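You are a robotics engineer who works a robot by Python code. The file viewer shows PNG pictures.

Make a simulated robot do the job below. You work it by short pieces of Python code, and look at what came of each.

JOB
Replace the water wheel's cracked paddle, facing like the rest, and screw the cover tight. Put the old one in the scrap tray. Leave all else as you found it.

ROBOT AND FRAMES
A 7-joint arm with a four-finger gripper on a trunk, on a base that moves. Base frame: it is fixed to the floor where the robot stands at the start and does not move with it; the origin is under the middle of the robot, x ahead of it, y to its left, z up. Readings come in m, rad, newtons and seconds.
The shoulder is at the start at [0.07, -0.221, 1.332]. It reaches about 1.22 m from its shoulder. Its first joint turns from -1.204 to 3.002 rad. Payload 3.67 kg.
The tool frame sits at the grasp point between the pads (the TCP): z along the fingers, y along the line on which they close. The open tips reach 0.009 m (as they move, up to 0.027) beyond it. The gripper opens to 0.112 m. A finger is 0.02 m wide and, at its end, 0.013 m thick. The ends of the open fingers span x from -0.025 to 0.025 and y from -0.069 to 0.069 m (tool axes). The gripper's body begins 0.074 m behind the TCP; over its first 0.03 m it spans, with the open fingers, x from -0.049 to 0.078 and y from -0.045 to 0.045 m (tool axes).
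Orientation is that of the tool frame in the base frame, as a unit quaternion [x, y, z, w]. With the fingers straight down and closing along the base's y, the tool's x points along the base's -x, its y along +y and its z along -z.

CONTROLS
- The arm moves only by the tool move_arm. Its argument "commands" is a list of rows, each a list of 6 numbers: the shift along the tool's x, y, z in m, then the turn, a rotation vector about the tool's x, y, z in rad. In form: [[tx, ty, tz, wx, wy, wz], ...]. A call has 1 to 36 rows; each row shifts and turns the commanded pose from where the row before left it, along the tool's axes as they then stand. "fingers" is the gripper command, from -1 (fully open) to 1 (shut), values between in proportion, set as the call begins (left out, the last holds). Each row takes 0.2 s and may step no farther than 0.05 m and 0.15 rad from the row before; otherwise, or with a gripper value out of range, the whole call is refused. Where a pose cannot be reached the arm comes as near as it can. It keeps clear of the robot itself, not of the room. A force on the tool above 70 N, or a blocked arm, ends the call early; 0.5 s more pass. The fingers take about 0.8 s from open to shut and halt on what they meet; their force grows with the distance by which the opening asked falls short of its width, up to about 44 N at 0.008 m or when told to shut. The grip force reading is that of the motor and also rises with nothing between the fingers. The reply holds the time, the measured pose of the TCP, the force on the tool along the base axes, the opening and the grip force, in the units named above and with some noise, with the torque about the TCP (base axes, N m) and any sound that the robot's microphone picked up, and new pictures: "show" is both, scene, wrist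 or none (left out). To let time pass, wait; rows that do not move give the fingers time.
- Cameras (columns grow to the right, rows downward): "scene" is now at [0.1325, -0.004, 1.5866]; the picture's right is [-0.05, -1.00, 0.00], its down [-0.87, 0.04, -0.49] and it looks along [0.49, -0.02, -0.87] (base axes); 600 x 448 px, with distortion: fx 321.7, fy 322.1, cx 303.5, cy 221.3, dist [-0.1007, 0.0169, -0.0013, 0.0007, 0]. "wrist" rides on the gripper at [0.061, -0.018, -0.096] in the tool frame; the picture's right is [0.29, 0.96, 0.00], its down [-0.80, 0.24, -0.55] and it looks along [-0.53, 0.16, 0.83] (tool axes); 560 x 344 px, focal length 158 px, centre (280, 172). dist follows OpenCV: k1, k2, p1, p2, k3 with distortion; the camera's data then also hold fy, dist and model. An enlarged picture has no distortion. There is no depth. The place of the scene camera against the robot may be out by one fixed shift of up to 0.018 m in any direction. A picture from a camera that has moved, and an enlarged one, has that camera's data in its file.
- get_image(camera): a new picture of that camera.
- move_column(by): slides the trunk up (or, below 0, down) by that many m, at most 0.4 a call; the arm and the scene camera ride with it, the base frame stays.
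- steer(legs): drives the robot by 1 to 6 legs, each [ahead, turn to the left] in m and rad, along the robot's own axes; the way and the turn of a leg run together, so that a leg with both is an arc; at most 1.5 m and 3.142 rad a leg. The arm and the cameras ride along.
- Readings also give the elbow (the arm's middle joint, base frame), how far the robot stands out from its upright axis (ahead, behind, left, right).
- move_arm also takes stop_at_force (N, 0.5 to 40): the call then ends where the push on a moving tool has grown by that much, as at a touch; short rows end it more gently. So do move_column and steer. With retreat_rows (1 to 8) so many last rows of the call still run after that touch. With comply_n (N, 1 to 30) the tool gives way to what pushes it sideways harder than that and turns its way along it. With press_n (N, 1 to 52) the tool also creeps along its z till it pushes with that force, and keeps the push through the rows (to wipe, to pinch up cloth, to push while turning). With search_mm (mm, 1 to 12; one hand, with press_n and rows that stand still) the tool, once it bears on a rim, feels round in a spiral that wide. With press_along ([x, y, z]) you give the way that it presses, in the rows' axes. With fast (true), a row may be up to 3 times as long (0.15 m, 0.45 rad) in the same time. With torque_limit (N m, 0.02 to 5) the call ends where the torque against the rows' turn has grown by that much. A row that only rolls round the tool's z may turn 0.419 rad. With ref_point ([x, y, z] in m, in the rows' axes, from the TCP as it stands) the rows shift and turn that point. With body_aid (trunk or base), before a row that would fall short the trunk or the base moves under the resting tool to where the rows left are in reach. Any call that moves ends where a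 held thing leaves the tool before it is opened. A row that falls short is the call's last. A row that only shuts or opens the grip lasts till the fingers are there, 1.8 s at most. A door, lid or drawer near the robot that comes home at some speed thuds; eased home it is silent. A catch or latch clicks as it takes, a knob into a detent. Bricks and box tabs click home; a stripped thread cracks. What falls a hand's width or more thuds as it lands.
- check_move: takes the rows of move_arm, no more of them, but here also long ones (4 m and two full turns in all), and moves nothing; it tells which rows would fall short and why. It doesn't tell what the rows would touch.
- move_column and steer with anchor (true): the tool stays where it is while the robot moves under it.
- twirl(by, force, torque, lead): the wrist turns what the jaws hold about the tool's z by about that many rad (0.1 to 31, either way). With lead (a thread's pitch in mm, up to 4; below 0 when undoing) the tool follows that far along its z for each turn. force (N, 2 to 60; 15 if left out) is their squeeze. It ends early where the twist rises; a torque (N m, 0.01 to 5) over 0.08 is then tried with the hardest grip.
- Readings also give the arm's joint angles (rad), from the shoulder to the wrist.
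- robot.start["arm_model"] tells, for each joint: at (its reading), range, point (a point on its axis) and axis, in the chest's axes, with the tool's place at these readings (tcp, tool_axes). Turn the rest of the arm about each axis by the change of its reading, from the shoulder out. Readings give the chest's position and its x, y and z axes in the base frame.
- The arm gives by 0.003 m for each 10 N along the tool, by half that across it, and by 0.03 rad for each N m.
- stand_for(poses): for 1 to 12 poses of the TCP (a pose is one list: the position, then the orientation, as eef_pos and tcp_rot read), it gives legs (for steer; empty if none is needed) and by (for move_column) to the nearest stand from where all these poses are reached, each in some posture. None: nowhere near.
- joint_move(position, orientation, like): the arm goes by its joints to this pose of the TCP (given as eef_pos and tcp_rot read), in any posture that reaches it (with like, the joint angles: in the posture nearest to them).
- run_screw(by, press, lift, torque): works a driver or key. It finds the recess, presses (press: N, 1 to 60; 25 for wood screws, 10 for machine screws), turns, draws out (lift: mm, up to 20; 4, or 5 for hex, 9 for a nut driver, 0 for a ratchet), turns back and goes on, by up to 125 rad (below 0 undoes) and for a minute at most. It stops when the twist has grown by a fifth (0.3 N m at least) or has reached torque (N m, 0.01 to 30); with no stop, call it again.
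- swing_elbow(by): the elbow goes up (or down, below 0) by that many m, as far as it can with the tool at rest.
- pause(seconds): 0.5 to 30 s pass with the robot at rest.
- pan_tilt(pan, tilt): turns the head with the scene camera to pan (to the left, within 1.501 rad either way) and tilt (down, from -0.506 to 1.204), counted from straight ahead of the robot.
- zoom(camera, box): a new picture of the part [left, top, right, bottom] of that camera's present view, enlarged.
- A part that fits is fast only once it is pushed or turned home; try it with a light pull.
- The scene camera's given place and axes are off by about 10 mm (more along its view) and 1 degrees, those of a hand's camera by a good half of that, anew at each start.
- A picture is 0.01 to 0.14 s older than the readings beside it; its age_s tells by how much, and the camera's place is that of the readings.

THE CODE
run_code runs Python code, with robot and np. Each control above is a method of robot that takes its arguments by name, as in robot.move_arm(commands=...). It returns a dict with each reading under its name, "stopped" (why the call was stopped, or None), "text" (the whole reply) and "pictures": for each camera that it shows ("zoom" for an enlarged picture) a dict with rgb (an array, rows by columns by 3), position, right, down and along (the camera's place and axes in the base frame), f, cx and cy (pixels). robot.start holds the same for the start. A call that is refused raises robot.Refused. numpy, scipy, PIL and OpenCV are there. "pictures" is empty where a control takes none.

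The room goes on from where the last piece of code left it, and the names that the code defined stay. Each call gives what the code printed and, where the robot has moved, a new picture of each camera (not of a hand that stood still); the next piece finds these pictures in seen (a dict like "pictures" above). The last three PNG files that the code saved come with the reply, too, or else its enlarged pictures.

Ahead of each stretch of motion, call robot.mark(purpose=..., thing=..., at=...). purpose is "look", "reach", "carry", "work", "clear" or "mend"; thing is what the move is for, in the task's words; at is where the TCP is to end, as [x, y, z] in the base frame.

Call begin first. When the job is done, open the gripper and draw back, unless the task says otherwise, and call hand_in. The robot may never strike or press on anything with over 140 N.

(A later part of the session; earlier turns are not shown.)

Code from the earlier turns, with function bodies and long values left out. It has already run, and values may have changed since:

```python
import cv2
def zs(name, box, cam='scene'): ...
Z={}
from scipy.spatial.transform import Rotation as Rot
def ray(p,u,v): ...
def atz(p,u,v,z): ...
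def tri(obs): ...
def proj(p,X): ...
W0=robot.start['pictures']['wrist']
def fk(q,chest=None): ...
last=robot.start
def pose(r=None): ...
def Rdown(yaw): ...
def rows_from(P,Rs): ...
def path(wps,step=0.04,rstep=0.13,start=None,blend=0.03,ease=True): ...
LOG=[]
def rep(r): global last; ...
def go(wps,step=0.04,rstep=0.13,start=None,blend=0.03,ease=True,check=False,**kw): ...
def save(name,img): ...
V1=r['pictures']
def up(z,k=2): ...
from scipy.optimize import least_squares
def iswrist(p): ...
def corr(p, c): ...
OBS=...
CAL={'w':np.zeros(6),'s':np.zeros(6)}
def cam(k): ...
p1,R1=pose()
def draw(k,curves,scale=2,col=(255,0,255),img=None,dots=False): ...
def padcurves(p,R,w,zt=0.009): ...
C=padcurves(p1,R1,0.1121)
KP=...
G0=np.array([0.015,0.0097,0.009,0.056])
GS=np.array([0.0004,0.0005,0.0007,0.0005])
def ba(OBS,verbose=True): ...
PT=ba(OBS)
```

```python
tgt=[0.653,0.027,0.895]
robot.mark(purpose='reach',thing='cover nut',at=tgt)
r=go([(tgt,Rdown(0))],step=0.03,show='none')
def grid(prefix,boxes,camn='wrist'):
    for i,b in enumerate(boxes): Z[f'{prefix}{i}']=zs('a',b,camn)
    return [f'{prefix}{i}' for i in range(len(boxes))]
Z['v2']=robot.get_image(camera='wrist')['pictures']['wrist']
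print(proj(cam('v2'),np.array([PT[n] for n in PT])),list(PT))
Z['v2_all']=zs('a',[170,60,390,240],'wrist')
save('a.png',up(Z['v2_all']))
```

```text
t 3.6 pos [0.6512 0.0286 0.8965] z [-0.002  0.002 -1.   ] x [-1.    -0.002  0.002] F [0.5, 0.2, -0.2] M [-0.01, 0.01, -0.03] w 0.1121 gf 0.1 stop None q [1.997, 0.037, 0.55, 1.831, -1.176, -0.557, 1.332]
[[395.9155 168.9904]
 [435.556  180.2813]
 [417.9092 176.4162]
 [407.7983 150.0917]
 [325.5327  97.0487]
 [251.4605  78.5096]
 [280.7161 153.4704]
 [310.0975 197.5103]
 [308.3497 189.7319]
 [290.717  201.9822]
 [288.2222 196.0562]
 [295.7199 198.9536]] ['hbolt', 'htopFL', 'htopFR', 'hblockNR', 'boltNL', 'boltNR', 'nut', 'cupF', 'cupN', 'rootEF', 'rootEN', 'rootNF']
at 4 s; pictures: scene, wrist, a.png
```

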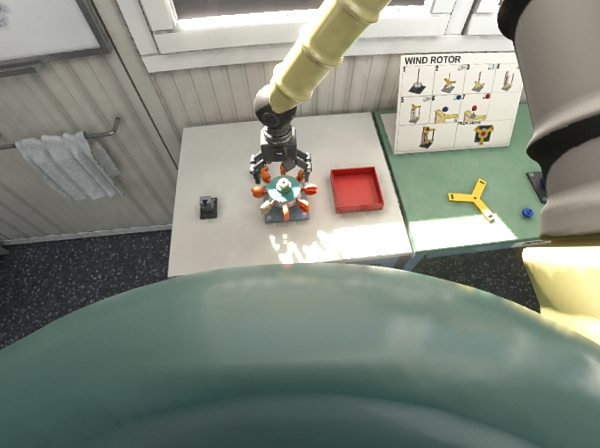

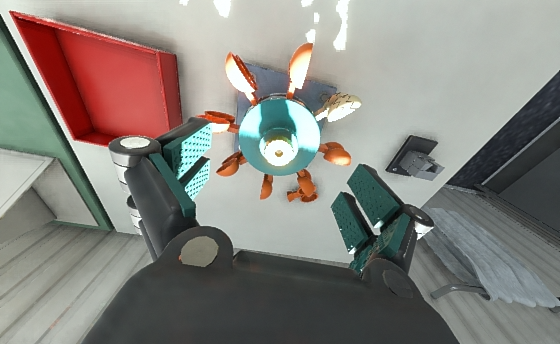

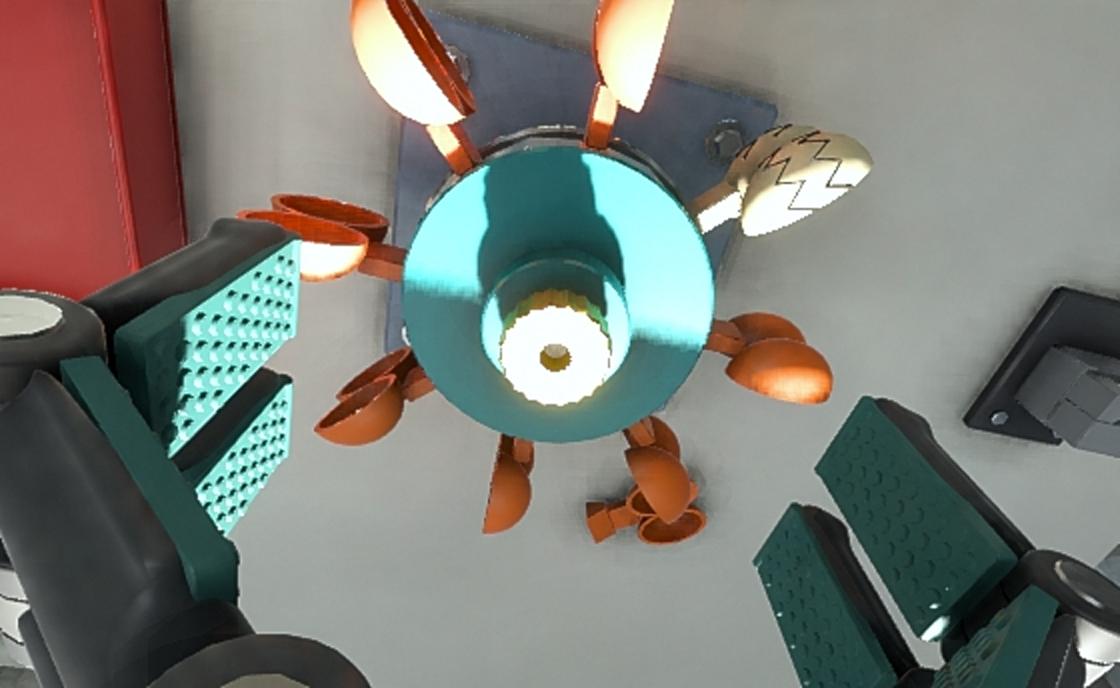

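```python
for i in range(5):
    g=robot.get_image(camera='wrist');print([k for k in g if k!='pictures'] if i==0 else '', g.get('eef_pos'),g.get('tcp_rot'),g['pictures']['wrist']['position'],g['pictures']['wrist']['along'],g.get('time'))
print(g['text'])
print(V1['wrist']['position'],V1['wrist']['along'],W0['position'],W0['along'])
grid('v2_',[[233,125,327,183],[270,75,364,133],[270,155,364,213],[215,40,309,98],[365,128,459,186],[215,85,309,143],[290,120,384,178]])
save('a.png',np.vstack([up(Z['v2_0']),up(Z['v2_1'])]))
save('b.png',np.vstack([up(Z['v2_2']),up(Z['v2_3'])]))
save('c.png',np.vstack([up(Z['v2_4']),up(Z['v2_5'])]))
```

```text
['stopped', 'text', 'taken'] None None [0.5915 0.0108 0.9932] [ 0.5302  0.1603 -0.8325] None
 None None [0.5915 0.0108 0.9932] [ 0.5302  0.1603 -0.8325] None
 None None [0.5915 0.0108 0.9932] [ 0.5302  0.1603 -0.8325] None
 None None [0.5915 0.0108 0.9932] [ 0.5302  0.1603 -0.8325] None
 None None [0.5915 0.0108 0.9932] [ 0.5302  0.1603 -0.8325] None
taken
[0.53   0.071  1.0331] [ 0.5291  0.161  -0.8332] [0.3219 0.1969 1.1336] [ 0.53    0.1606 -0.8326]
at 4 s; pictures: a.png, b.png, c.png
```

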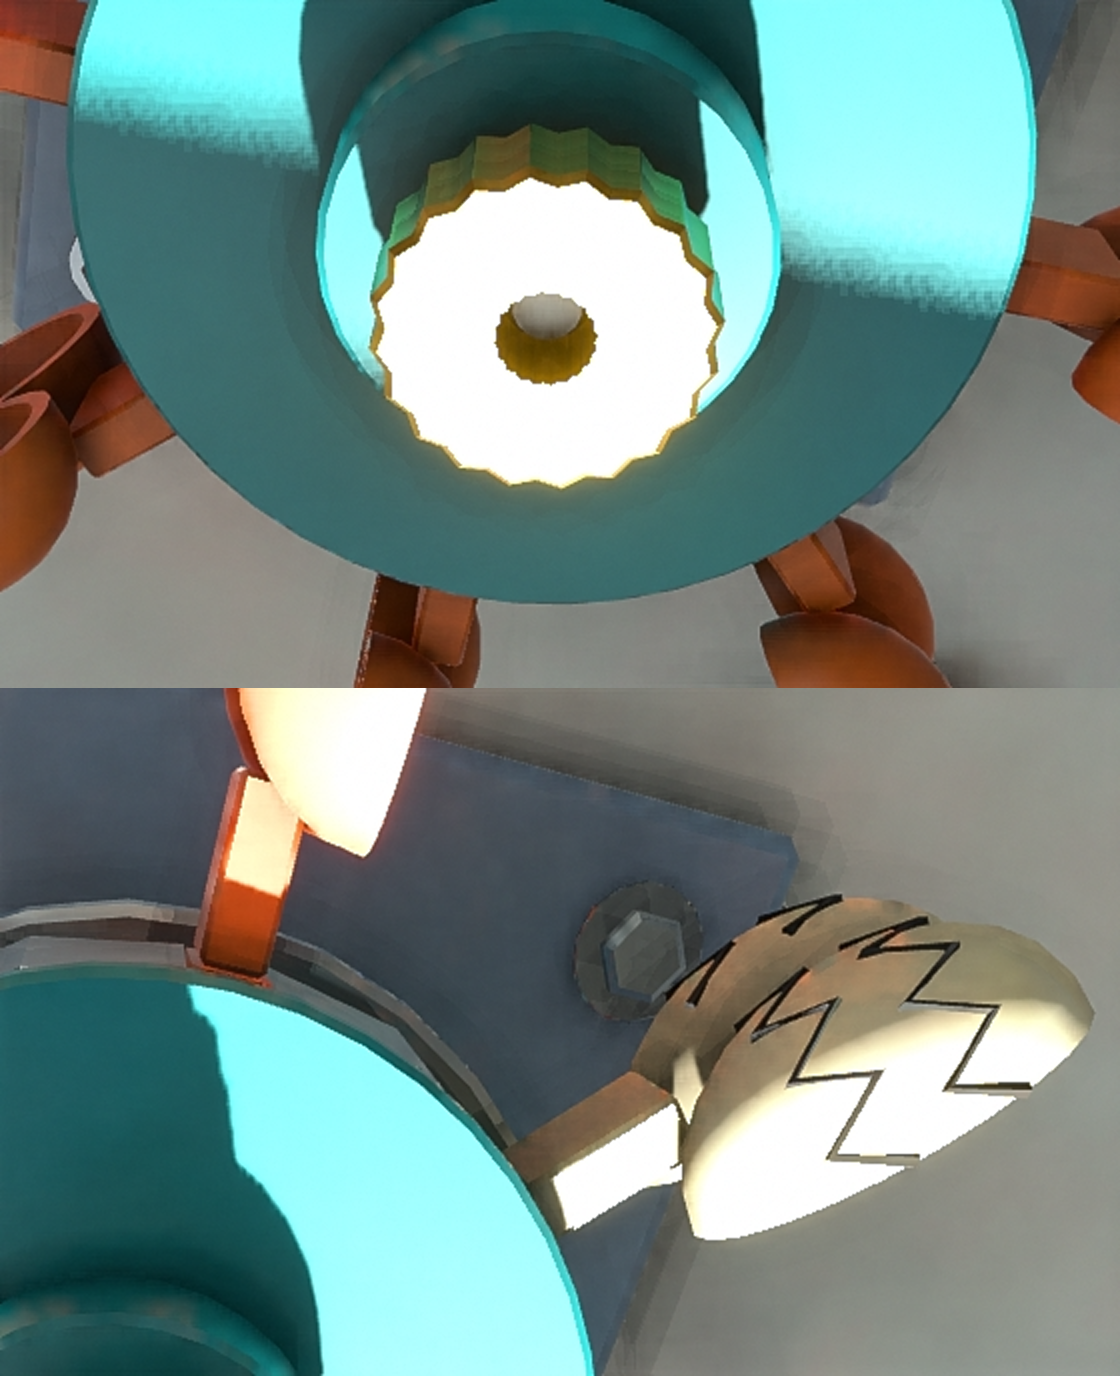

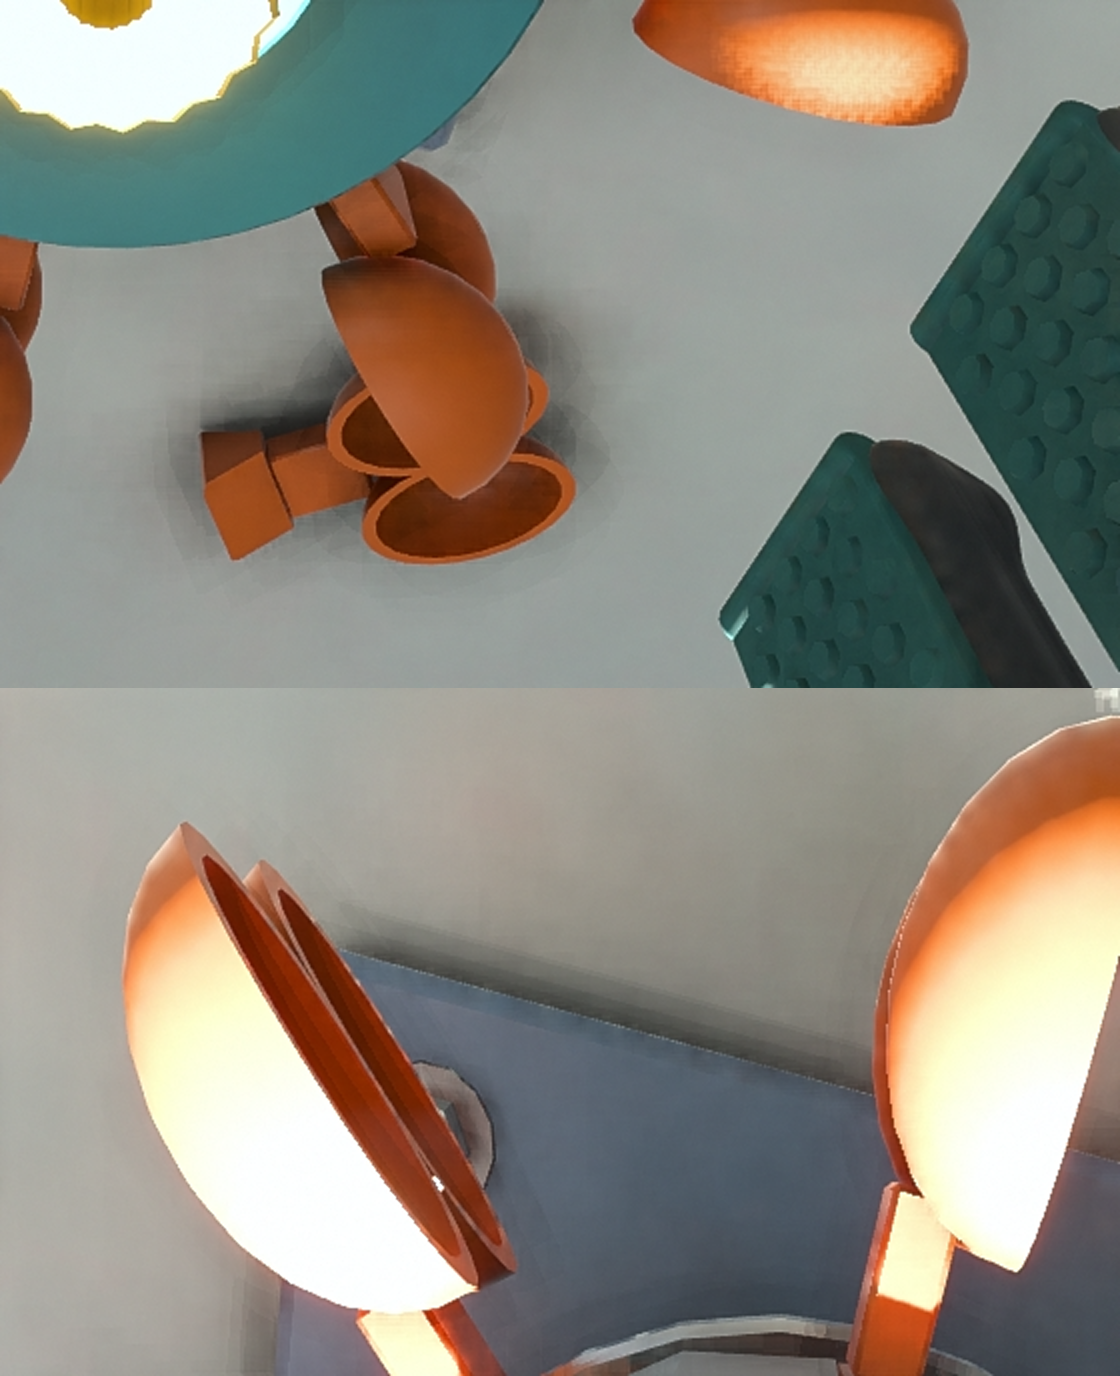

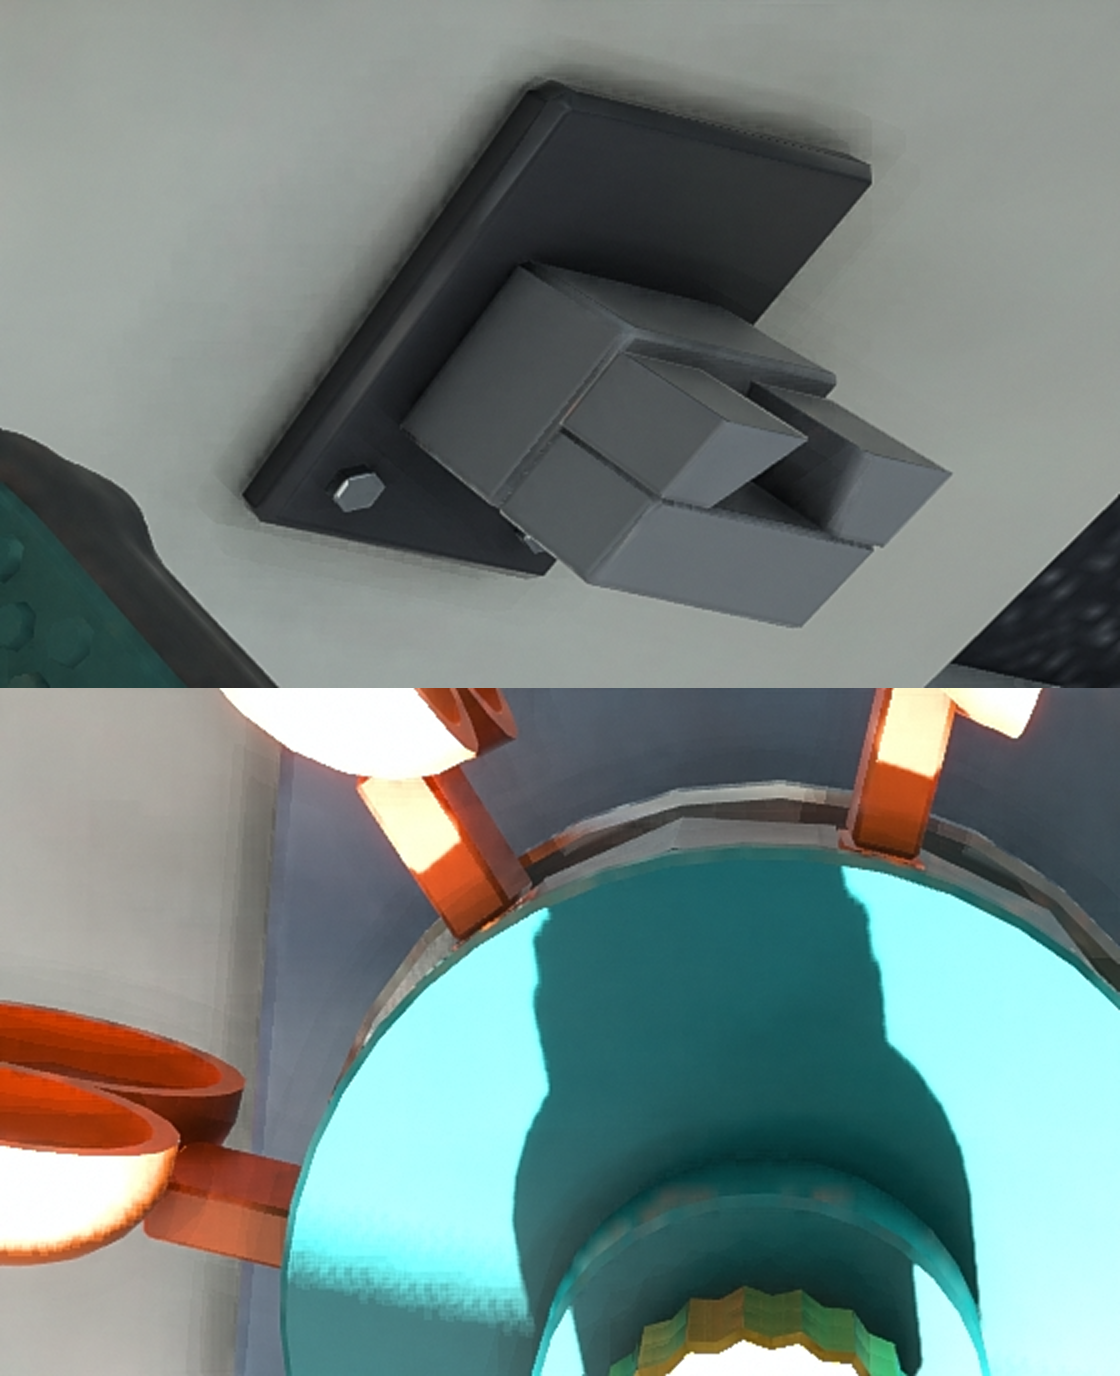

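```python
OBS['nut'].append(('v2_0',273,169));OBS['boltNL'].append(('v2_1',324,135));OBS['hbolt'].append(('v2_4',180,246))
OBS['htopFR'].append(('v2_4',297.5,292.5));OBS['htopFL'].append(('v2_4',400,313.5));OBS['hblockNR'].append(('v2_4',263,132))
OBS['rootEF'].append(('v2_2',117,280));OBS['rootEN'].append(('v2_2',102.5,244));OBS['rootNF'].append(('v2_2',147,262.5));OBS['cupF'].append(('v2_2',234.5,254))
def camM(p):
    M=np.c_[p['right'],p['down'],p['along']];U,_,Vt=np.linalg.svd(M);return U@Vt
# mount from the three readings
prs=[(W0,robot.start),(V1['wrist'],LOG[0]),(Z['v2'],LOG[1])]
Rm=Rot.concatenate([pose(r)[1].inv()*Rot.from_matrix(camM(p)) for p,r in prs]);print(Rm.as_rotvec());Rm=Rm.mean();print(Rm.as_matrix().T)
tm=np.array([pose(r)[1].inv().apply(p['position']-pose(r)[0]) for p,r in prs]);print(tm)
tm=np.array([0.061,-0.018,-0.096])
def tcp_of(p):
    R=Rot.from_matrix(camM(p))*Rm.inv();return np.array(p['position'])-R.apply(tm),R
for p,r in prs: print(tcp_of(p)[0],tcp_of(p)[1].as_quat(),r['eef_pos'],r['tcp_rot'])
KP=[(k,tcp_of(V1['wrist']),*rest) for k,_,*rest in KP]
PT=ba(OBS)
```

```text
[[-0.504  -0.3744  1.2403]
 [-0.5028 -0.3765  1.238 ]
 [-0.5037 -0.3775  1.2403]]
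[[ 0.2877  0.9577  0.0013]
 [-0.7969  0.2401 -0.5543]
 [-0.5312  0.1584  0.8323]]
[[ 0.0624 -0.0181 -0.0942]
 [ 0.0612 -0.0166 -0.0955]
 [ 0.0599 -0.0175 -0.0966]]
[0.3828 0.2151 1.0376] [ 0.0009 -1.     -0.0007  0.0005] [0.3843, 0.2151, 1.0394] [-0.001, 1.0, 0.0, 0.0]
[0.5908 0.0893 0.937 ] [ 0.0017 -1.     -0.0005  0.0009] [0.591, 0.0879, 0.9375] [-0.001, 1.0, 0.001, -0.001]
[0.6524 0.029  0.8972] [ 0.0004 -1.     -0.0008  0.0005] [0.6512, 0.0286, 0.8965] [-0.001, 1.0, 0.001, -0.001]
cost 61.47771086615979 n 126
w [-0.0011 -0.006  -0.0065 -0.0062 -0.0026 -0.0025] [0.0004 0.0005 0.001  0.0023 0.0024 0.0019]
s [ 0.0083  0.019   0.0123  0.0045 -0.0124  0.0015] [0.0029 0.0025 0.0027 0.0028 0.0033 0.0025]
g [0.0152 0.0098 0.009  0.0567] [[-0.2, -0.6], [-0.4, -0.6], [0.3, -0.1], [0.3, -0.4], [0.2, 0.5], [-0.3, 0.8], [-0.1, 0.4], [-0.4, -0.3], [0.5, -0.4], [0.1, -0.6], [0.0, 0.2], [-2.0, -0.5]]
hbolt [0.6704 0.2456 0.7608] [0.0008 0.0009 0.0013] [[1.5, 0.4], [2.0, 0.7], [-0.3, 1.3], [0.3, -0.8]]
htopFL [0.6576 0.277  0.7984] [0.0008 0.0009 0.0012] [[0.3, -0.3], [0.5, -0.1], [0.1, -0.1]]
htopFR [0.6593 0.245  0.7992] [0.0008 0.0009 0.0012] [[-0.1, -1.2], [0.4, 0.2], [-0.0, -1.0]]
hblockNR [0.6331 0.2449 0.7576] [0.0008 0.001  0.0013] [[0.8, -1.1], [2.2, -0.1], [-1.0, -0.6]]
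boltNL [0.601  0.0754 0.7599] [0.0006 0.0005 0.0013] [[0.2, 0.4], [1.0, 3.6], [-1.1, 1.1], [-0.6, 2.3], [1.0, 0.1]]
boltNR [ 0.6081 -0.0249  0.7598] [0.001  0.0008 0.0023] [[0.3, -0.4], [0.3, -0.2]]
nut [0.6556 0.0275 0.851 ] [0.0008 0.0003 0.0013] [[2.1, 1.7], [-0.6, -0.3], [0.1, -0.8], [1.2, 1.8]]
cupF [0.7759 0.1258 0.7629] [0.0014 0.0009 0.0018] [[-1.2, 0.1], [-0.1, -0.2], [-1.1, 0.9], [0.0, -0.9]]
cupN [0.7565 0.1137 0.7648] [0.0021 0.0008 0.0026] [[-2.4, 2.2], [0.7, 1.0], [-3.2, 0.7]]
rootEF [0.7976 0.0917 0.7642] [0.0017 0.0008 0.002 ] [[-0.6, -0.3], [1.0, -1.0], [-2.3, 1.3], [1.0, -0.9]]
rootEN [0.7848 0.0823 0.7629] [0.0016 0.0007 0.002 ] [[-0.8, -2.2], [0.4, -0.2], [-1.5, -2.1], [0.9, -0.1]]
rootNF [0.7915 0.1007 0.759 ] [0.0016 0.0008 0.002 ] [[-0.3, -1.4], [0.4, -0.6], [-1.1, 0.3], [0.8, -1.0]]
at 4 s; pictures: none, as the robot has not moved
```

```python
from scipy.ndimage import map_coordinates, gaussian_filter
def circ(c,r,n=90,a0=0,a1=2*np.pi):
    t=np.linspace(a0,a1,n);return np.c_[c[0]+r*np.cos(t),c[1]+r*np.sin(t),np.full(n,c[2])]
def fitcirc(obs,x0):
    def res(x):
        return [np.hypot(*(atz(cam(k),u,v,x[2])[:2]-x[:2]))-x[3] for k,u,v in obs]
    s=least_squares(res,x0,x_scale=0.001);return s.x,np.round(s.fun*1000,1)
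def h(k,pts,dy=0): return [(k,u/2,(v-dy)/2) for u,v in pts]
cover=h('v2_0',[(70,150),(163,410),(350,566),(550,603),(800,539),(950,399),(1035,150)])+h('v2_5',[(700,850),(450,950),(290,1220),(1000,910)],688)+h('v1_b',[(300,714),(550,790),(720,1100),(430,1365),(200,1306),(650,1280)],688)+[('hub',u,v) for u,v in [(290,97),(79,280),(503,262),(150,146),(430,135)]]+[('crack',400,184),('crack',300,155)]
print('cover',fitcirc(cover,[0.655,0.027,0.82,0.047]))
boss=h('v2_0',[(540,30),(322,250),(777,250),(400,82),(700,97),(360,375),(735,375)])+h('v1_b',[(330,965),(508,1120),(162,1090),(450,1240)],688)+[('hub',u,v) for u,v in [(189,240),(386,232),(290,318)]]
print('boss',fitcirc(boss,[0.655,0.027,0.835,0.02]))
nut=h('v2_0',[(532,174),(372,298),(724,318),(562,491),(418,440),(695,417),(432,200),(682,215)])+h('v1_b',[(167,1160),(331,1294),(438,1187),(265,1076),(383,1113)],688)+[('hub',u,v) for u,v in [(212,187),(355,200),(290,136),(280,249)]]
print('nut',fitcirc(nut,[0.655,0.027,0.851,0.015]))
for z in (0.835,0.838,0.841):
    print(z,'nut bottom edge r',[round(np.hypot(*(atz(cam(k),u,v,z)[:2]-[0.6556,0.0275])),4) for k,u,v in h('v2_0',[(530,124),(588,127)])+h('v1_b',[(288,1033),(325,1036)],688)+[('hub',288,279)]])
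```

```text
cover (array([0.6545, 0.0275, 0.8253, 0.0466]), array([ 0. , -0.1,  1. ,  0.3,  0.1, -0.6, -0.3,  0.4,  0.7,  0.2, -0.2, -0.1,  1. , -0.2,  0.1, -0.6,  0.6, -0. , -0.2, -1. , -0.1, -0.4, -0.3,
       -0.4]))
boss (array([0.6561, 0.0277, 0.8343, 0.0214]), array([ 0.8, -0.1, -0.1,  0.6, -0.4,  0.6,  0.1, -0.1,  0. , -0.5, -0.1,  0.2, -0.6, -0.3]))
nut (array([0.6561, 0.0278, 0.8499, 0.0154]), array([ 0.1,  0.4, -0.2, -0.1,  0.1, -0.5,  0.9,  0.8, -0.3, -0.1,  0.9, -0.6, -0.1,  0.1, -0.2, -0.1, -1.1]))
0.835 nut bottom edge r [np.float64(0.0136), np.float64(0.0137), np.float64(0.0124), np.float64(0.0116), np.float64(0.011)]
0.838 nut bottom edge r [np.float64(0.0147), np.float64(0.0148), np.float64(0.0137), np.float64(0.0133), np.float64(0.0131)]
0.841 nut bottom edge r [np.float64(0.0159), np.float64(0.0159), np.float64(0.0151), np.float64(0.0151), np.float64(0.0153)]
at 4 s; pictures: none, as the robot has not moved
```

```python
def now():
    return tcp_of(robot.get_image(camera='wrist')['pictures']['wrist'])
_pose=pose
def pose(r=None):
    return now() if r is None else _pose(r)
def fing(w): return float(np.clip(1-2*w/0.112,-1,1))
def rep(r):
    global last
    last=r;LOG.append({k:v for k,v in r.items() if k!='pictures'})
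    p,R=now()
    print('t',r['time'],'pos',p,'read',r['eef_pos'],'z',R.as_matrix()[:,2],'x',R.as_matrix()[:,0],'\n F',r['force'],'M',r['moment'],'w',r['gripper_width'],'gf',r['grip_force'],'stop',r['stopped'],'q',r['joint angles'])
    return r
AX=np.array([0.6556,0.0276])
tgt=[*AX,0.8655]
robot.mark(purpose='reach',thing='cover nut',at=tgt)
r=go([(tgt,Rdown(0))],step=0.008,fingers=fing(0.046),show='none',stop_at_force=8)
Z['v3']=zs('a',[205,95,365,215],'wrist');Z['v3s']=zs('a',[255,150,315,210],'scene')
p,R=now()
C=padcurves(p,R,r['gripper_width'],0.0265)+[circ([*AX,0.850],0.0154),circ([*AX,0.8343],0.0214),circ([*AX,0.8245],0.0466)]
save('a.png',draw('v3',C));save('b.png',draw('v3s',C))
```

```text
t 5.4 pos [0.6546 0.0269 0.8644] read [0.655, 0.0269, 0.8645] z [-0.0038  0.0013 -1.    ] x [-1.     -0.0015  0.0038] 
 F [-0.3, -1.0, 0.2] M [0.01, 0.03, 0.04] w 0.0459 gf 0.0 stop None q [1.95, 0.016, 0.522, 1.794, -1.197, -0.527, 1.34]
at 5 s; pictures: scene, wrist, a.png, b.png
```

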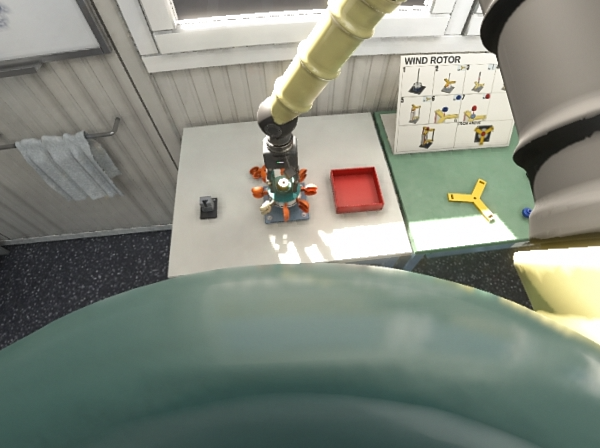

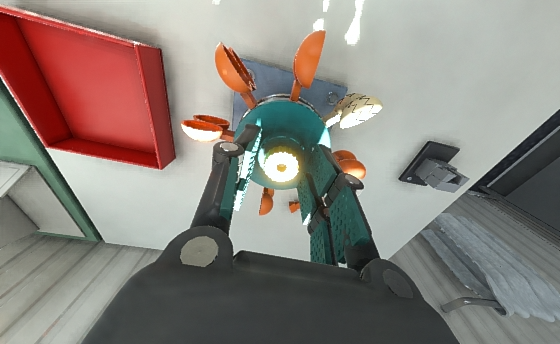

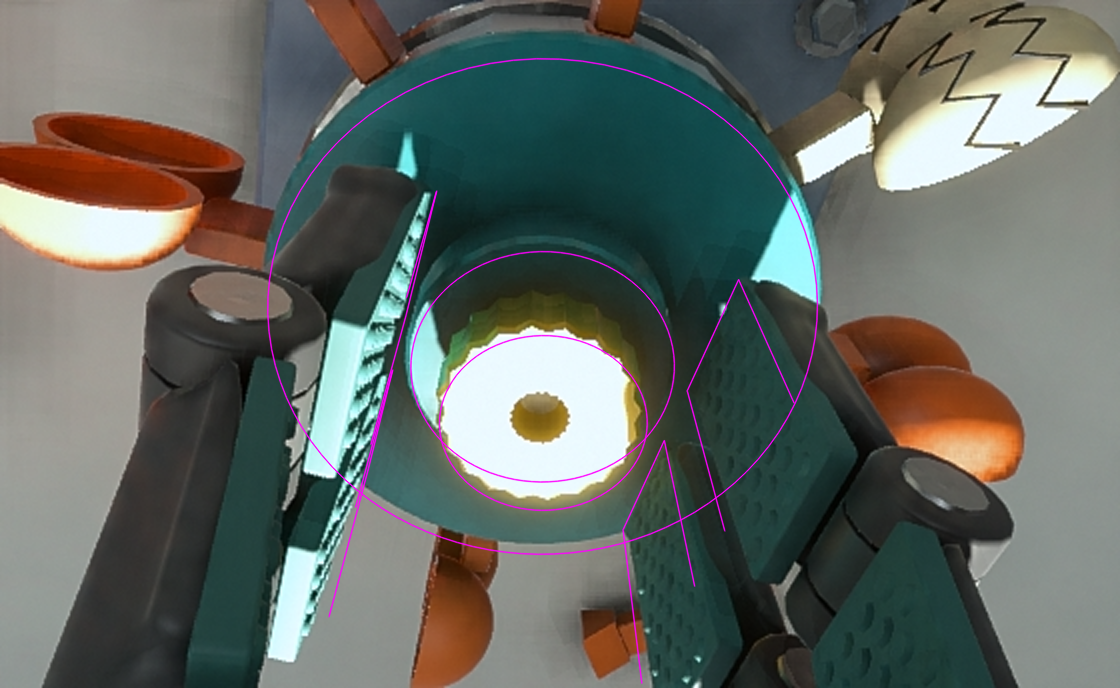

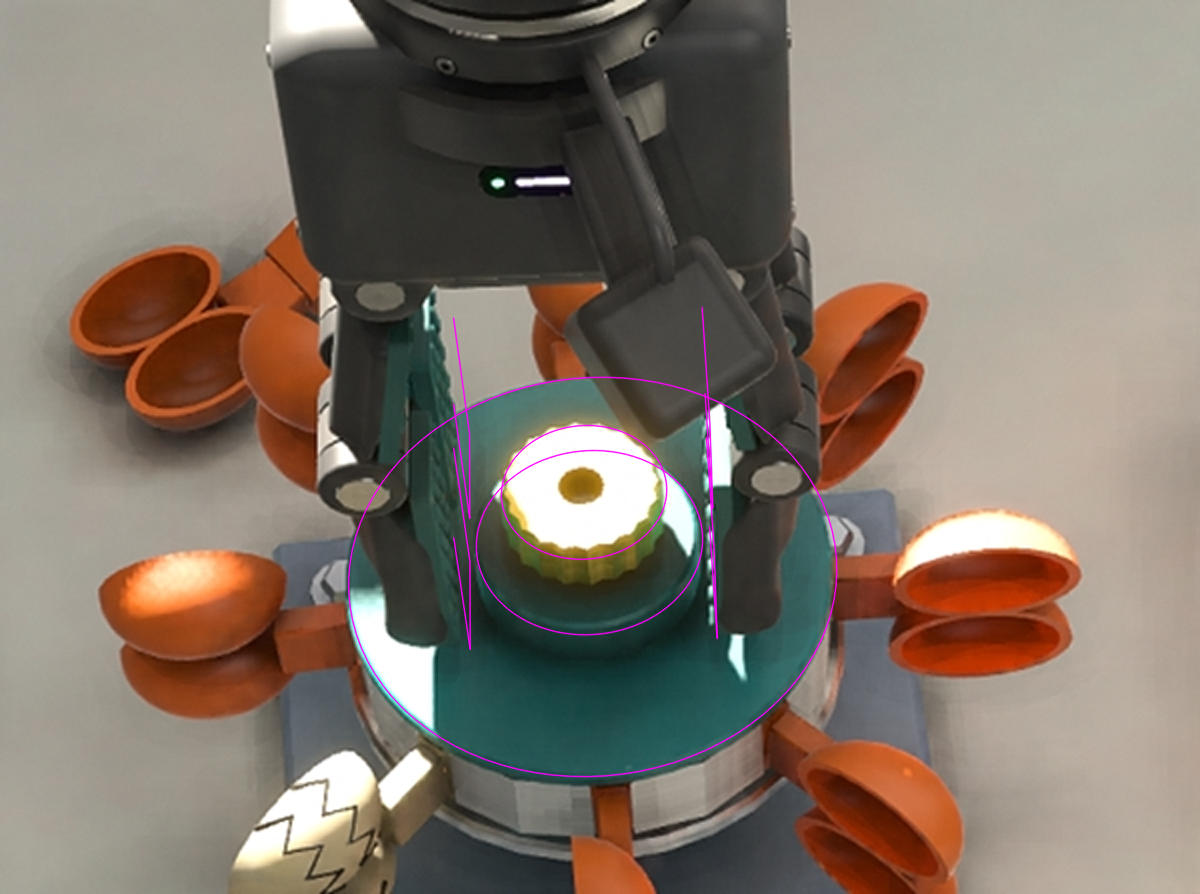

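```python
def edges(k,curve,win=6,q=None,minmag=4):
    p=Z[k];q=q or cam(k);img=p['rgb'].astype(np.float32)
    uv=proj(q,curve);t=np.gradient(uv,axis=0);t/=np.linalg.norm(t,axis=1)[:,None]+1e-9;n=np.c_[-t[:,1],t[:,0]]
    s=np.arange(-win-1,win+1.01,0.25);out=[]
    g=gaussian_filter(img,(0.7,0.7,0))
    for i in range(len(uv)):
        xy=uv[i]+s[:,None]*n[i]
        if xy.min()<1 or xy[:,0].max()>img.shape[1]-2 or xy[:,1].max()>img.shape[0]-2: continue
        v=np.stack([map_coordinates(g[...,c],[xy[:,1],xy[:,0]],order=1) for c in range(3)],1)
        d=np.linalg.norm(v[8:]-v[:-8],axis=1)/2;j=d.argmax()
        if d[j]>minmag and 0<j<len(d)-1: out.append((k,*xy[j+4]))
    return out
nuth=h('v3',[(511,417),(568,418),(540,393),(540,442)])
cov3=h('v3',[(545,30),(400,62),(700,72),(290,195),(803,190),(820,270),(400,513),(530,543),(600,537),(266,250)])
for z in (0.822,0.8245,0.827):
    def res(x): return [np.hypot(*(atz(cam(k),u,v,z)[:2]-x[:2]))-x[2] for k,u,v in cov3]
    s=least_squares(res,[*AX,0.046],x_scale=0.001);print(z,s.x,np.round(s.fun*1000,1), atz(cam('v3'),270,208.5,z+0.026))
OBS['nut'].append(('v3',270,208.5));OBS['boltNL'].append(('v3',415,11.5))
def vkey(p): return tuple(np.round(np.r_[p['position'],p['along']],4))
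VP={}
def cam(k):
    p=Z[k] if isinstance(k,str) else k
    q=corr(p,CAL['w'] if iswrist(p) else CAL['s'])
    return corr(q,VP[vkey(p)]) if vkey(p) in VP else q
def ba(OBS,CIR={},verbose=True,sp=0.0007,sr=0.002):
    names=list(OBS);X0=[tri([(cam(k),u,v) for k,u,v in OBS[n]])[0] for n in names]
    views=sorted({vkey(Z[k]) for o in list(OBS.values())+[c[1] for c in CIR.values()] for k,u,v in o if iswrist(Z[k])});nv=len(views);o1=16+6*nv;o2=o1+3*len(names)
    def kp(x):
        cw,cs,g=x[:6],x[6:12],x[12:16];out=[]
        for k,(p,R),sx,e,sy,u,v,sg in KP:
            X=p+R.apply([sx*(g[0]+e*g[1]),sy*g[3],g[2]])
            out.append((proj(corr(Z[k],cw if iswrist(Z[k]) else cs),X)[0]-[u,v])/(sg*(1 if iswrist(Z[k]) else 2)))
        return out
    def res(x):
        cw,cs=x[:6],x[6:12];out=[cw[:3]/0.005,cw[3:]/0.009,cs[:3]/0.011,cs[3:]/0.016,(x[12:16]-G0)/GS]+kp(x)
        vp=x[16:o1].reshape(-1,6);out.append((vp/np.r_[[sp]*3,[sr]*3]).ravel());Q={}
        def gq(k):
            if k not in Q:
                p=Z[k];Q[k]=corr(corr(p,cw),vp[views.index(vkey(p))]) if iswrist(p) else corr(p,cs)
            return Q[k]
        for i,n in enumerate(names):
            for k,u,v in OBS[n]: out.append((proj(gq(k),x[o1+3*i:o1+3+3*i])[0]-[u,v])/1.2)
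        for i,n in enumerate(CIR):
            c=x[o2+2+2*i:o2+4+2*i]
            out.append(np.array([np.hypot(*(atz(gq(k),u,v,c[0])[:2]-x[o2:o2+2]))-c[1] for k,u,v in CIR[n][1]])/0.0003)
        if CIR: out.append((x[o2:o2+2]-x[o1+3*names.index('nut'):][:2])/0.0002)
        return np.concatenate(out)
    x0=np.r_[CAL['w'],CAL['s'],G0,np.zeros(6*nv),np.concatenate(X0)]
    if CIR: x0=np.r_[x0,AX,np.concatenate([c[0] for c in CIR.values()])]
    s=least_squares(res,x0,x_scale=0.001,loss='soft_l1',f_scale=1.5)
    CAL['w'],CAL['s']=s.x[:6],s.x[6:12];C=np.linalg.inv(s.jac.T@s.jac);sd=np.sqrt(np.diag(C))
    for i,v in enumerate(views): VP[v]=s.x[16+6*i:22+6*i]
    PT={n:s.x[o1+3*i:o1+3+3*i] for i,n in enumerate(names)}
    if verbose:
        print('cost',2*s.cost,'n',len(s.fun));print('w',CAL['w'],sd[:6]);print('s',CAL['s'],sd[6:12]);print('g',s.x[12:16])
        for v in views: print(np.array(v[:3]),VP[v])
        for i,n in enumerate(names): print(n,PT[n],sd[o1+3*i:o1+3+3*i],[np.round(proj(cam(k),PT[n])[0]-[u,v],1).tolist() for k,u,v in OBS[n]])
        print(list(CIR),s.x[o2:],sd[o2:])
    return PT
CIR={'cover':([0.8245,0.0466],cover+cov3)}
PT=ba(OBS,CIR)
```

```text
0.822 [0.6539 0.0273 0.0479] [ 0.2  0.7  0.3 -1.2  0.  -0.5  0.9 -0.1 -0.2 -0.1] [0.6551 0.0271 0.848 ]
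0.8245 [0.6527 0.0269 0.0471] [ 0.2  0.7  0.3 -1.2  0.  -0.5  0.9 -0.1 -0.2 -0.1] [0.6536 0.0266 0.8505]
0.827 [0.6515 0.0265 0.0462] [ 0.2  0.7  0.3 -1.1  0.  -0.4  0.9 -0.1 -0.2 -0.1] [0.6521 0.0262 0.853 ]
cost 101.69900888120812 n 190
w [-0.0002 -0.0046 -0.0055  0.0046 -0.0085 -0.    ] [0.0005 0.0006 0.0012 0.0038 0.0033 0.0022]
s [ 0.0012  0.0118  0.0145 -0.0043 -0.0036  0.0013] [0.0035 0.0033 0.0036 0.0039 0.004  0.0027]
g [0.015  0.0097 0.009  0.0562]
[0.3219 0.1969 1.1336] [ 0.0001  0.0008 -0.0001 -0.0021  0.0003 -0.0011]
[0.53   0.071  1.0331] [-0.0009 -0.     -0.0006  0.0005 -0.0001  0.0009]
[0.5915 0.0108 0.9932] [ 0.0006 -0.001   0.0002  0.0011 -0.0014 -0.0014]
[0.594  0.0087 0.9606] [ 0.0002  0.0007  0.0005 -0.      0.0008  0.0007]
hbolt [0.6694 0.2432 0.7589] [0.0013 0.0013 0.0019] [[1.4, 0.2], [1.9, 0.8], [0.3, 0.1], [0.0, 0.0]]
htopFL [0.6571 0.2749 0.796 ] [0.0012 0.0013 0.0017] [[0.2, 0.0], [0.2, -0.5], [0.1, 0.3]]
htopFR [0.6586 0.2429 0.7972] [0.0012 0.0011 0.0016] [[-0.0, -0.9], [0.3, 0.0], [0.0, -0.7]]
hblockNR [0.6322 0.2428 0.7561] [0.0012 0.0013 0.0018] [[0.3, -1.3], [2.8, -1.2], [-0.7, 0.0]]
boltNL [0.5994 0.074  0.7605] [0.001  0.0007 0.0018] [[-0.0, 0.0], [0.5, 2.6], [-1.0, 2.6], [0.6, 2.9], [-0.9, -0.2], [2.4, -0.0]]
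boltNR [ 0.6056 -0.026   0.7619] [0.0013 0.0009 0.0026] [[0.5, -0.7], [0.3, -0.3]]
nut [0.6522 0.0269 0.8542] [0.001  0.0005 0.0014] [[0.7, 0.1], [-0.7, -0.1], [-0.0, -0.6], [0.5, 0.4], [0.8, 0.1]]
cupF [0.7729 0.1231 0.7621] [0.002  0.0011 0.0023] [[-0.5, 0.4], [-0.8, -0.2], [0.3, 0.3], [-0.6, 0.2]]
cupN [0.7552 0.1112 0.7628] [0.0023 0.001  0.0028] [[-0.5, 0.9], [0.5, 1.0], [-2.8, 0.4]]
rootEF [0.7939 0.0891 0.7638] [0.0023 0.001  0.0025] [[-0.1, 0.3], [0.3, -1.0], [-0.8, 0.8], [0.2, 0.3]]
rootEN [0.7808 0.0798 0.7629] [0.0022 0.001  0.0025] [[-0.3, -0.8], [-0.4, -0.3], [-0.0, -3.0], [0.1, 0.3]]
rootNF [0.7878 0.0981 0.7586] [0.0022 0.001  0.0025] [[0.1, -0.6], [-0.3, -0.6], [0.4, -0.4], [0.2, -0.1]]
['cover'] [0.6521 0.0268 0.8265 0.0459] [0.001  0.0006 0.0015 0.0003]
at 5 s; pictures: none, as the robot has not moved
```

```python
AX=np.array([0.6523,0.0269])
tgt=[*AX,0.8675]
robot.mark(purpose='reach',thing='cover nut',at=tgt)
r=go([(tgt,Rdown(0))],step=0.008,ease=False,show='none')
robot.mark(purpose='work',thing='cover nut',at=tgt)
r=rep(robot.twirl(by=-3.14,force=25,torque=1.0,lead=-1.5));print(r['text'])
Z['v4']=zs('a',[205,95,365,215],'wrist');Z['v4s']=zs('a',[245,150,325,230],'scene')
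save('a.png',up(Z['v4']));save('b.png',up(Z['v4s']))
```

```text
t 6.0 pos [0.6527 0.0274 0.8672] read [0.6511, 0.0274, 0.8669] z [ 0.0064 -0.0062 -1.    ] x [-0.9999  0.0096 -0.0065] 
 F [0.9, -0.1, -0.6] M [0.0, -0.02, -0.03] w 0.0459 gf 0.0 stop None q [1.962, 0.002, 0.513, 1.806, -1.204, -0.518, 1.37]
t 15.6 pos [0.6524 0.0269 0.868 ] read [0.653, 0.0256, 0.8677] z [ 0.0103 -0.0021 -0.9999] x [ 0.9999 -0.0079  0.0103] 
 F [-0.5, -0.3, 0.5] M [0.03, 0.03, 0.01] w 0.04 gf 0.0 stop None q [1.859, 0.161, 0.684, 1.812, -1.426, -0.707, -1.679]
time: 15.6
eef_pos: [0.653, 0.0256, 0.8677]
tcp_rot: [1.0, -0.004, 0.005, 0.0]
force: [-0.5, -0.3, 0.5]
mean force: [-0.09, 0.04, 0.24]
moment: [0.03, 0.03, 0.01]
gripper_width: 0.04
grip_force: 0.0
joint angles: [1.859, 0.161, 0.684, 1.812, -1.426, -0.707, -1.679]
elbow: [0.5748, -0.2817, 1.4503]
trunk travel left (down, up): [-0.78, 0.06]
robot x, y, heading: [-0.0005, 0.0001, -0.003]
stands out: [0.739, 0.28, 0.3, 0.365]
chest position: [0.0002, -0.001, 1.331]
chest axes: [[1.0, 0.0, -0.0002], [0.0, 1.0, 0.0002], [0.0002, -0.0002, 1.0]]
head pan, tilt: [-0.049, 1.056]
fingers rolled: -3.142
strokes: 2
at 16 s; pictures: scene, wrist, a.png, b.png
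```

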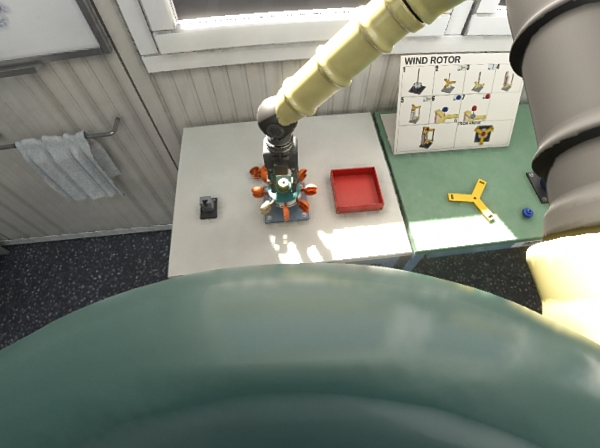

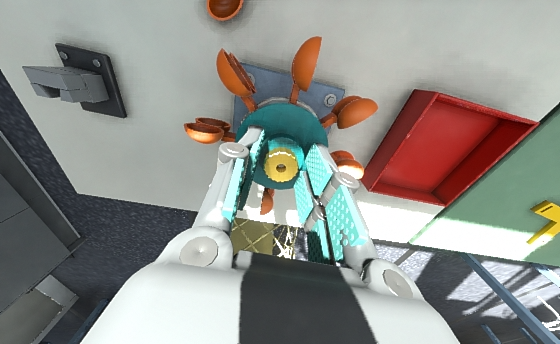

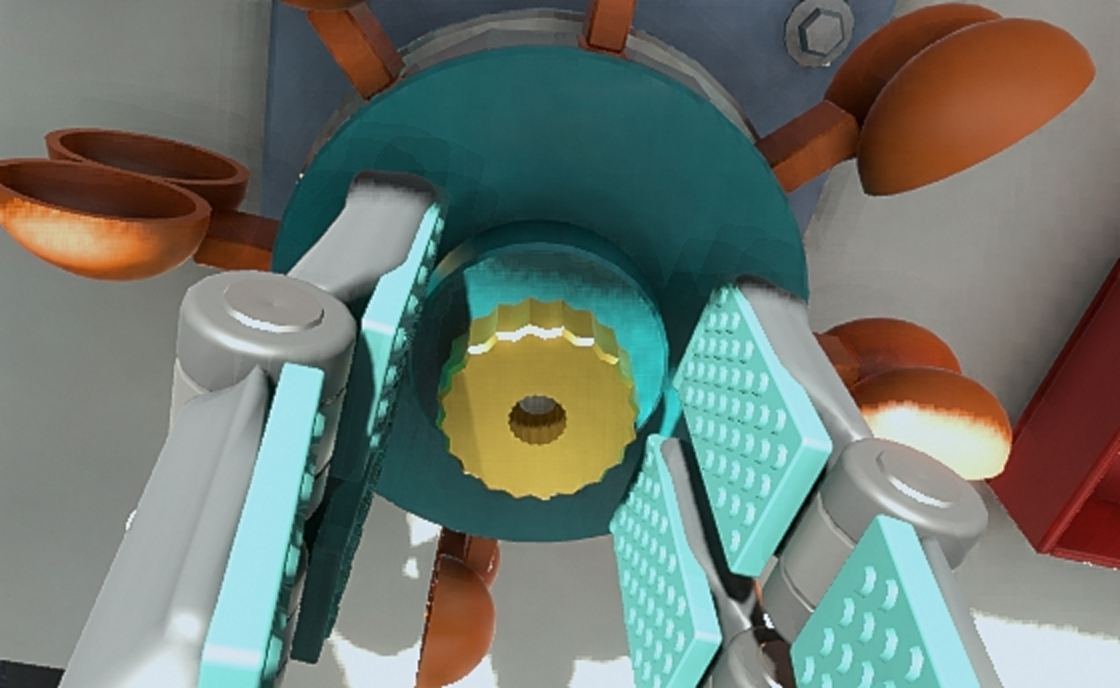

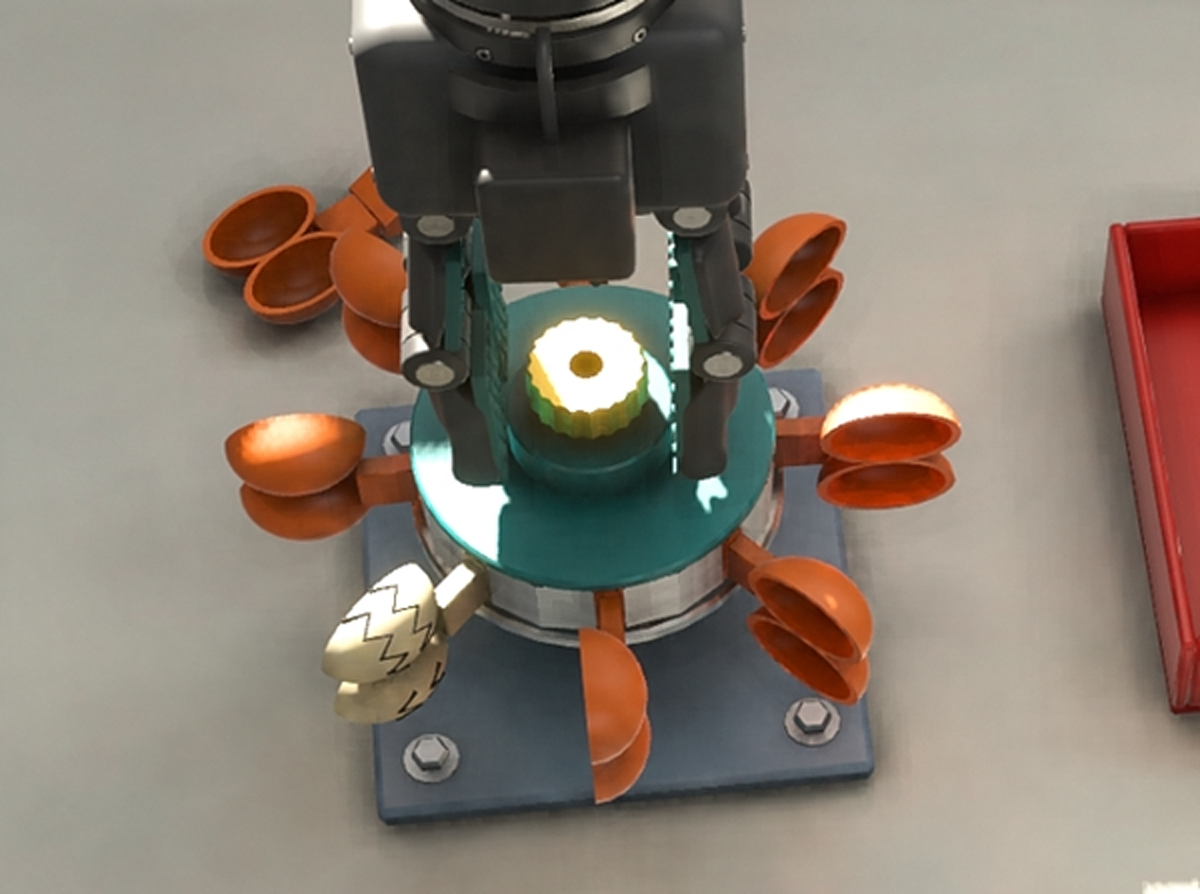

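```python
Z['v4s2']=zs('a',[255,150,315,210],'scene');Z['v4hub']=zs('a',[262,168,308,202],'scene')
def holec(k,c0,win=22):
    im=Z[k]['rgb'].astype(float);u,v=map(int,c0);sub=im[v-win:v+win,u-win:u+win]
    m=(sub[...,2]<120);yy,xx=np.nonzero(m);return xx.mean()+u-win,yy.mean()+v-win,m.sum()
for k,c,w in [('hub',(283,191),28),('v4hub',(283,189),28),('v3s',(290,243),16),('v4s2',(290,241),16)]:
    u,v,n=holec(k,c,w);o,d=ray(cam(k),u,v);print(k,u,v,n,o+d*(AX[0]-o[0])/d[0],Z[k]['position'],Z[k]['along'])
grid('v4_',[[180,0,274,58],[20,35,140,125],[235,25,355,125],[178,42,272,100]])
save('a.png',np.vstack([up(Z['v4_0']),up(Z['v4_1'])]))
save('b.png',np.vstack([up(Z['v4_2']),up(Z['v4_3'])]))
save('c.png',np.vstack([Z['hub']['rgb'],Z['v4hub']['rgb']]))
```

```text
hub 282.37286432160806 191.03115577889446 995 [0.6523 0.0271 0.8541] [ 0.1325 -0.004   1.5866] [ 0.4912 -0.0237 -0.8707]
v4hub 281.27510040160644 189.98895582329317 996 [0.6523 0.0272 0.8547] [ 0.1326 -0.0043  1.5868] [ 0.4911 -0.0235 -0.8708]
v3s 290.02258064516127 242.5032258064516 310 [0.6523 0.0271 0.8543] [ 0.1326 -0.0044  1.5868] [ 0.4912 -0.0235 -0.8708]
v4s2 289.94174757281553 241.53074433656957 309 [0.6523 0.0272 0.8549] [ 0.1326 -0.0043  1.5868] [ 0.4911 -0.0235 -0.8708]
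at 16 s; pictures: a.png, b.png, c.png
```

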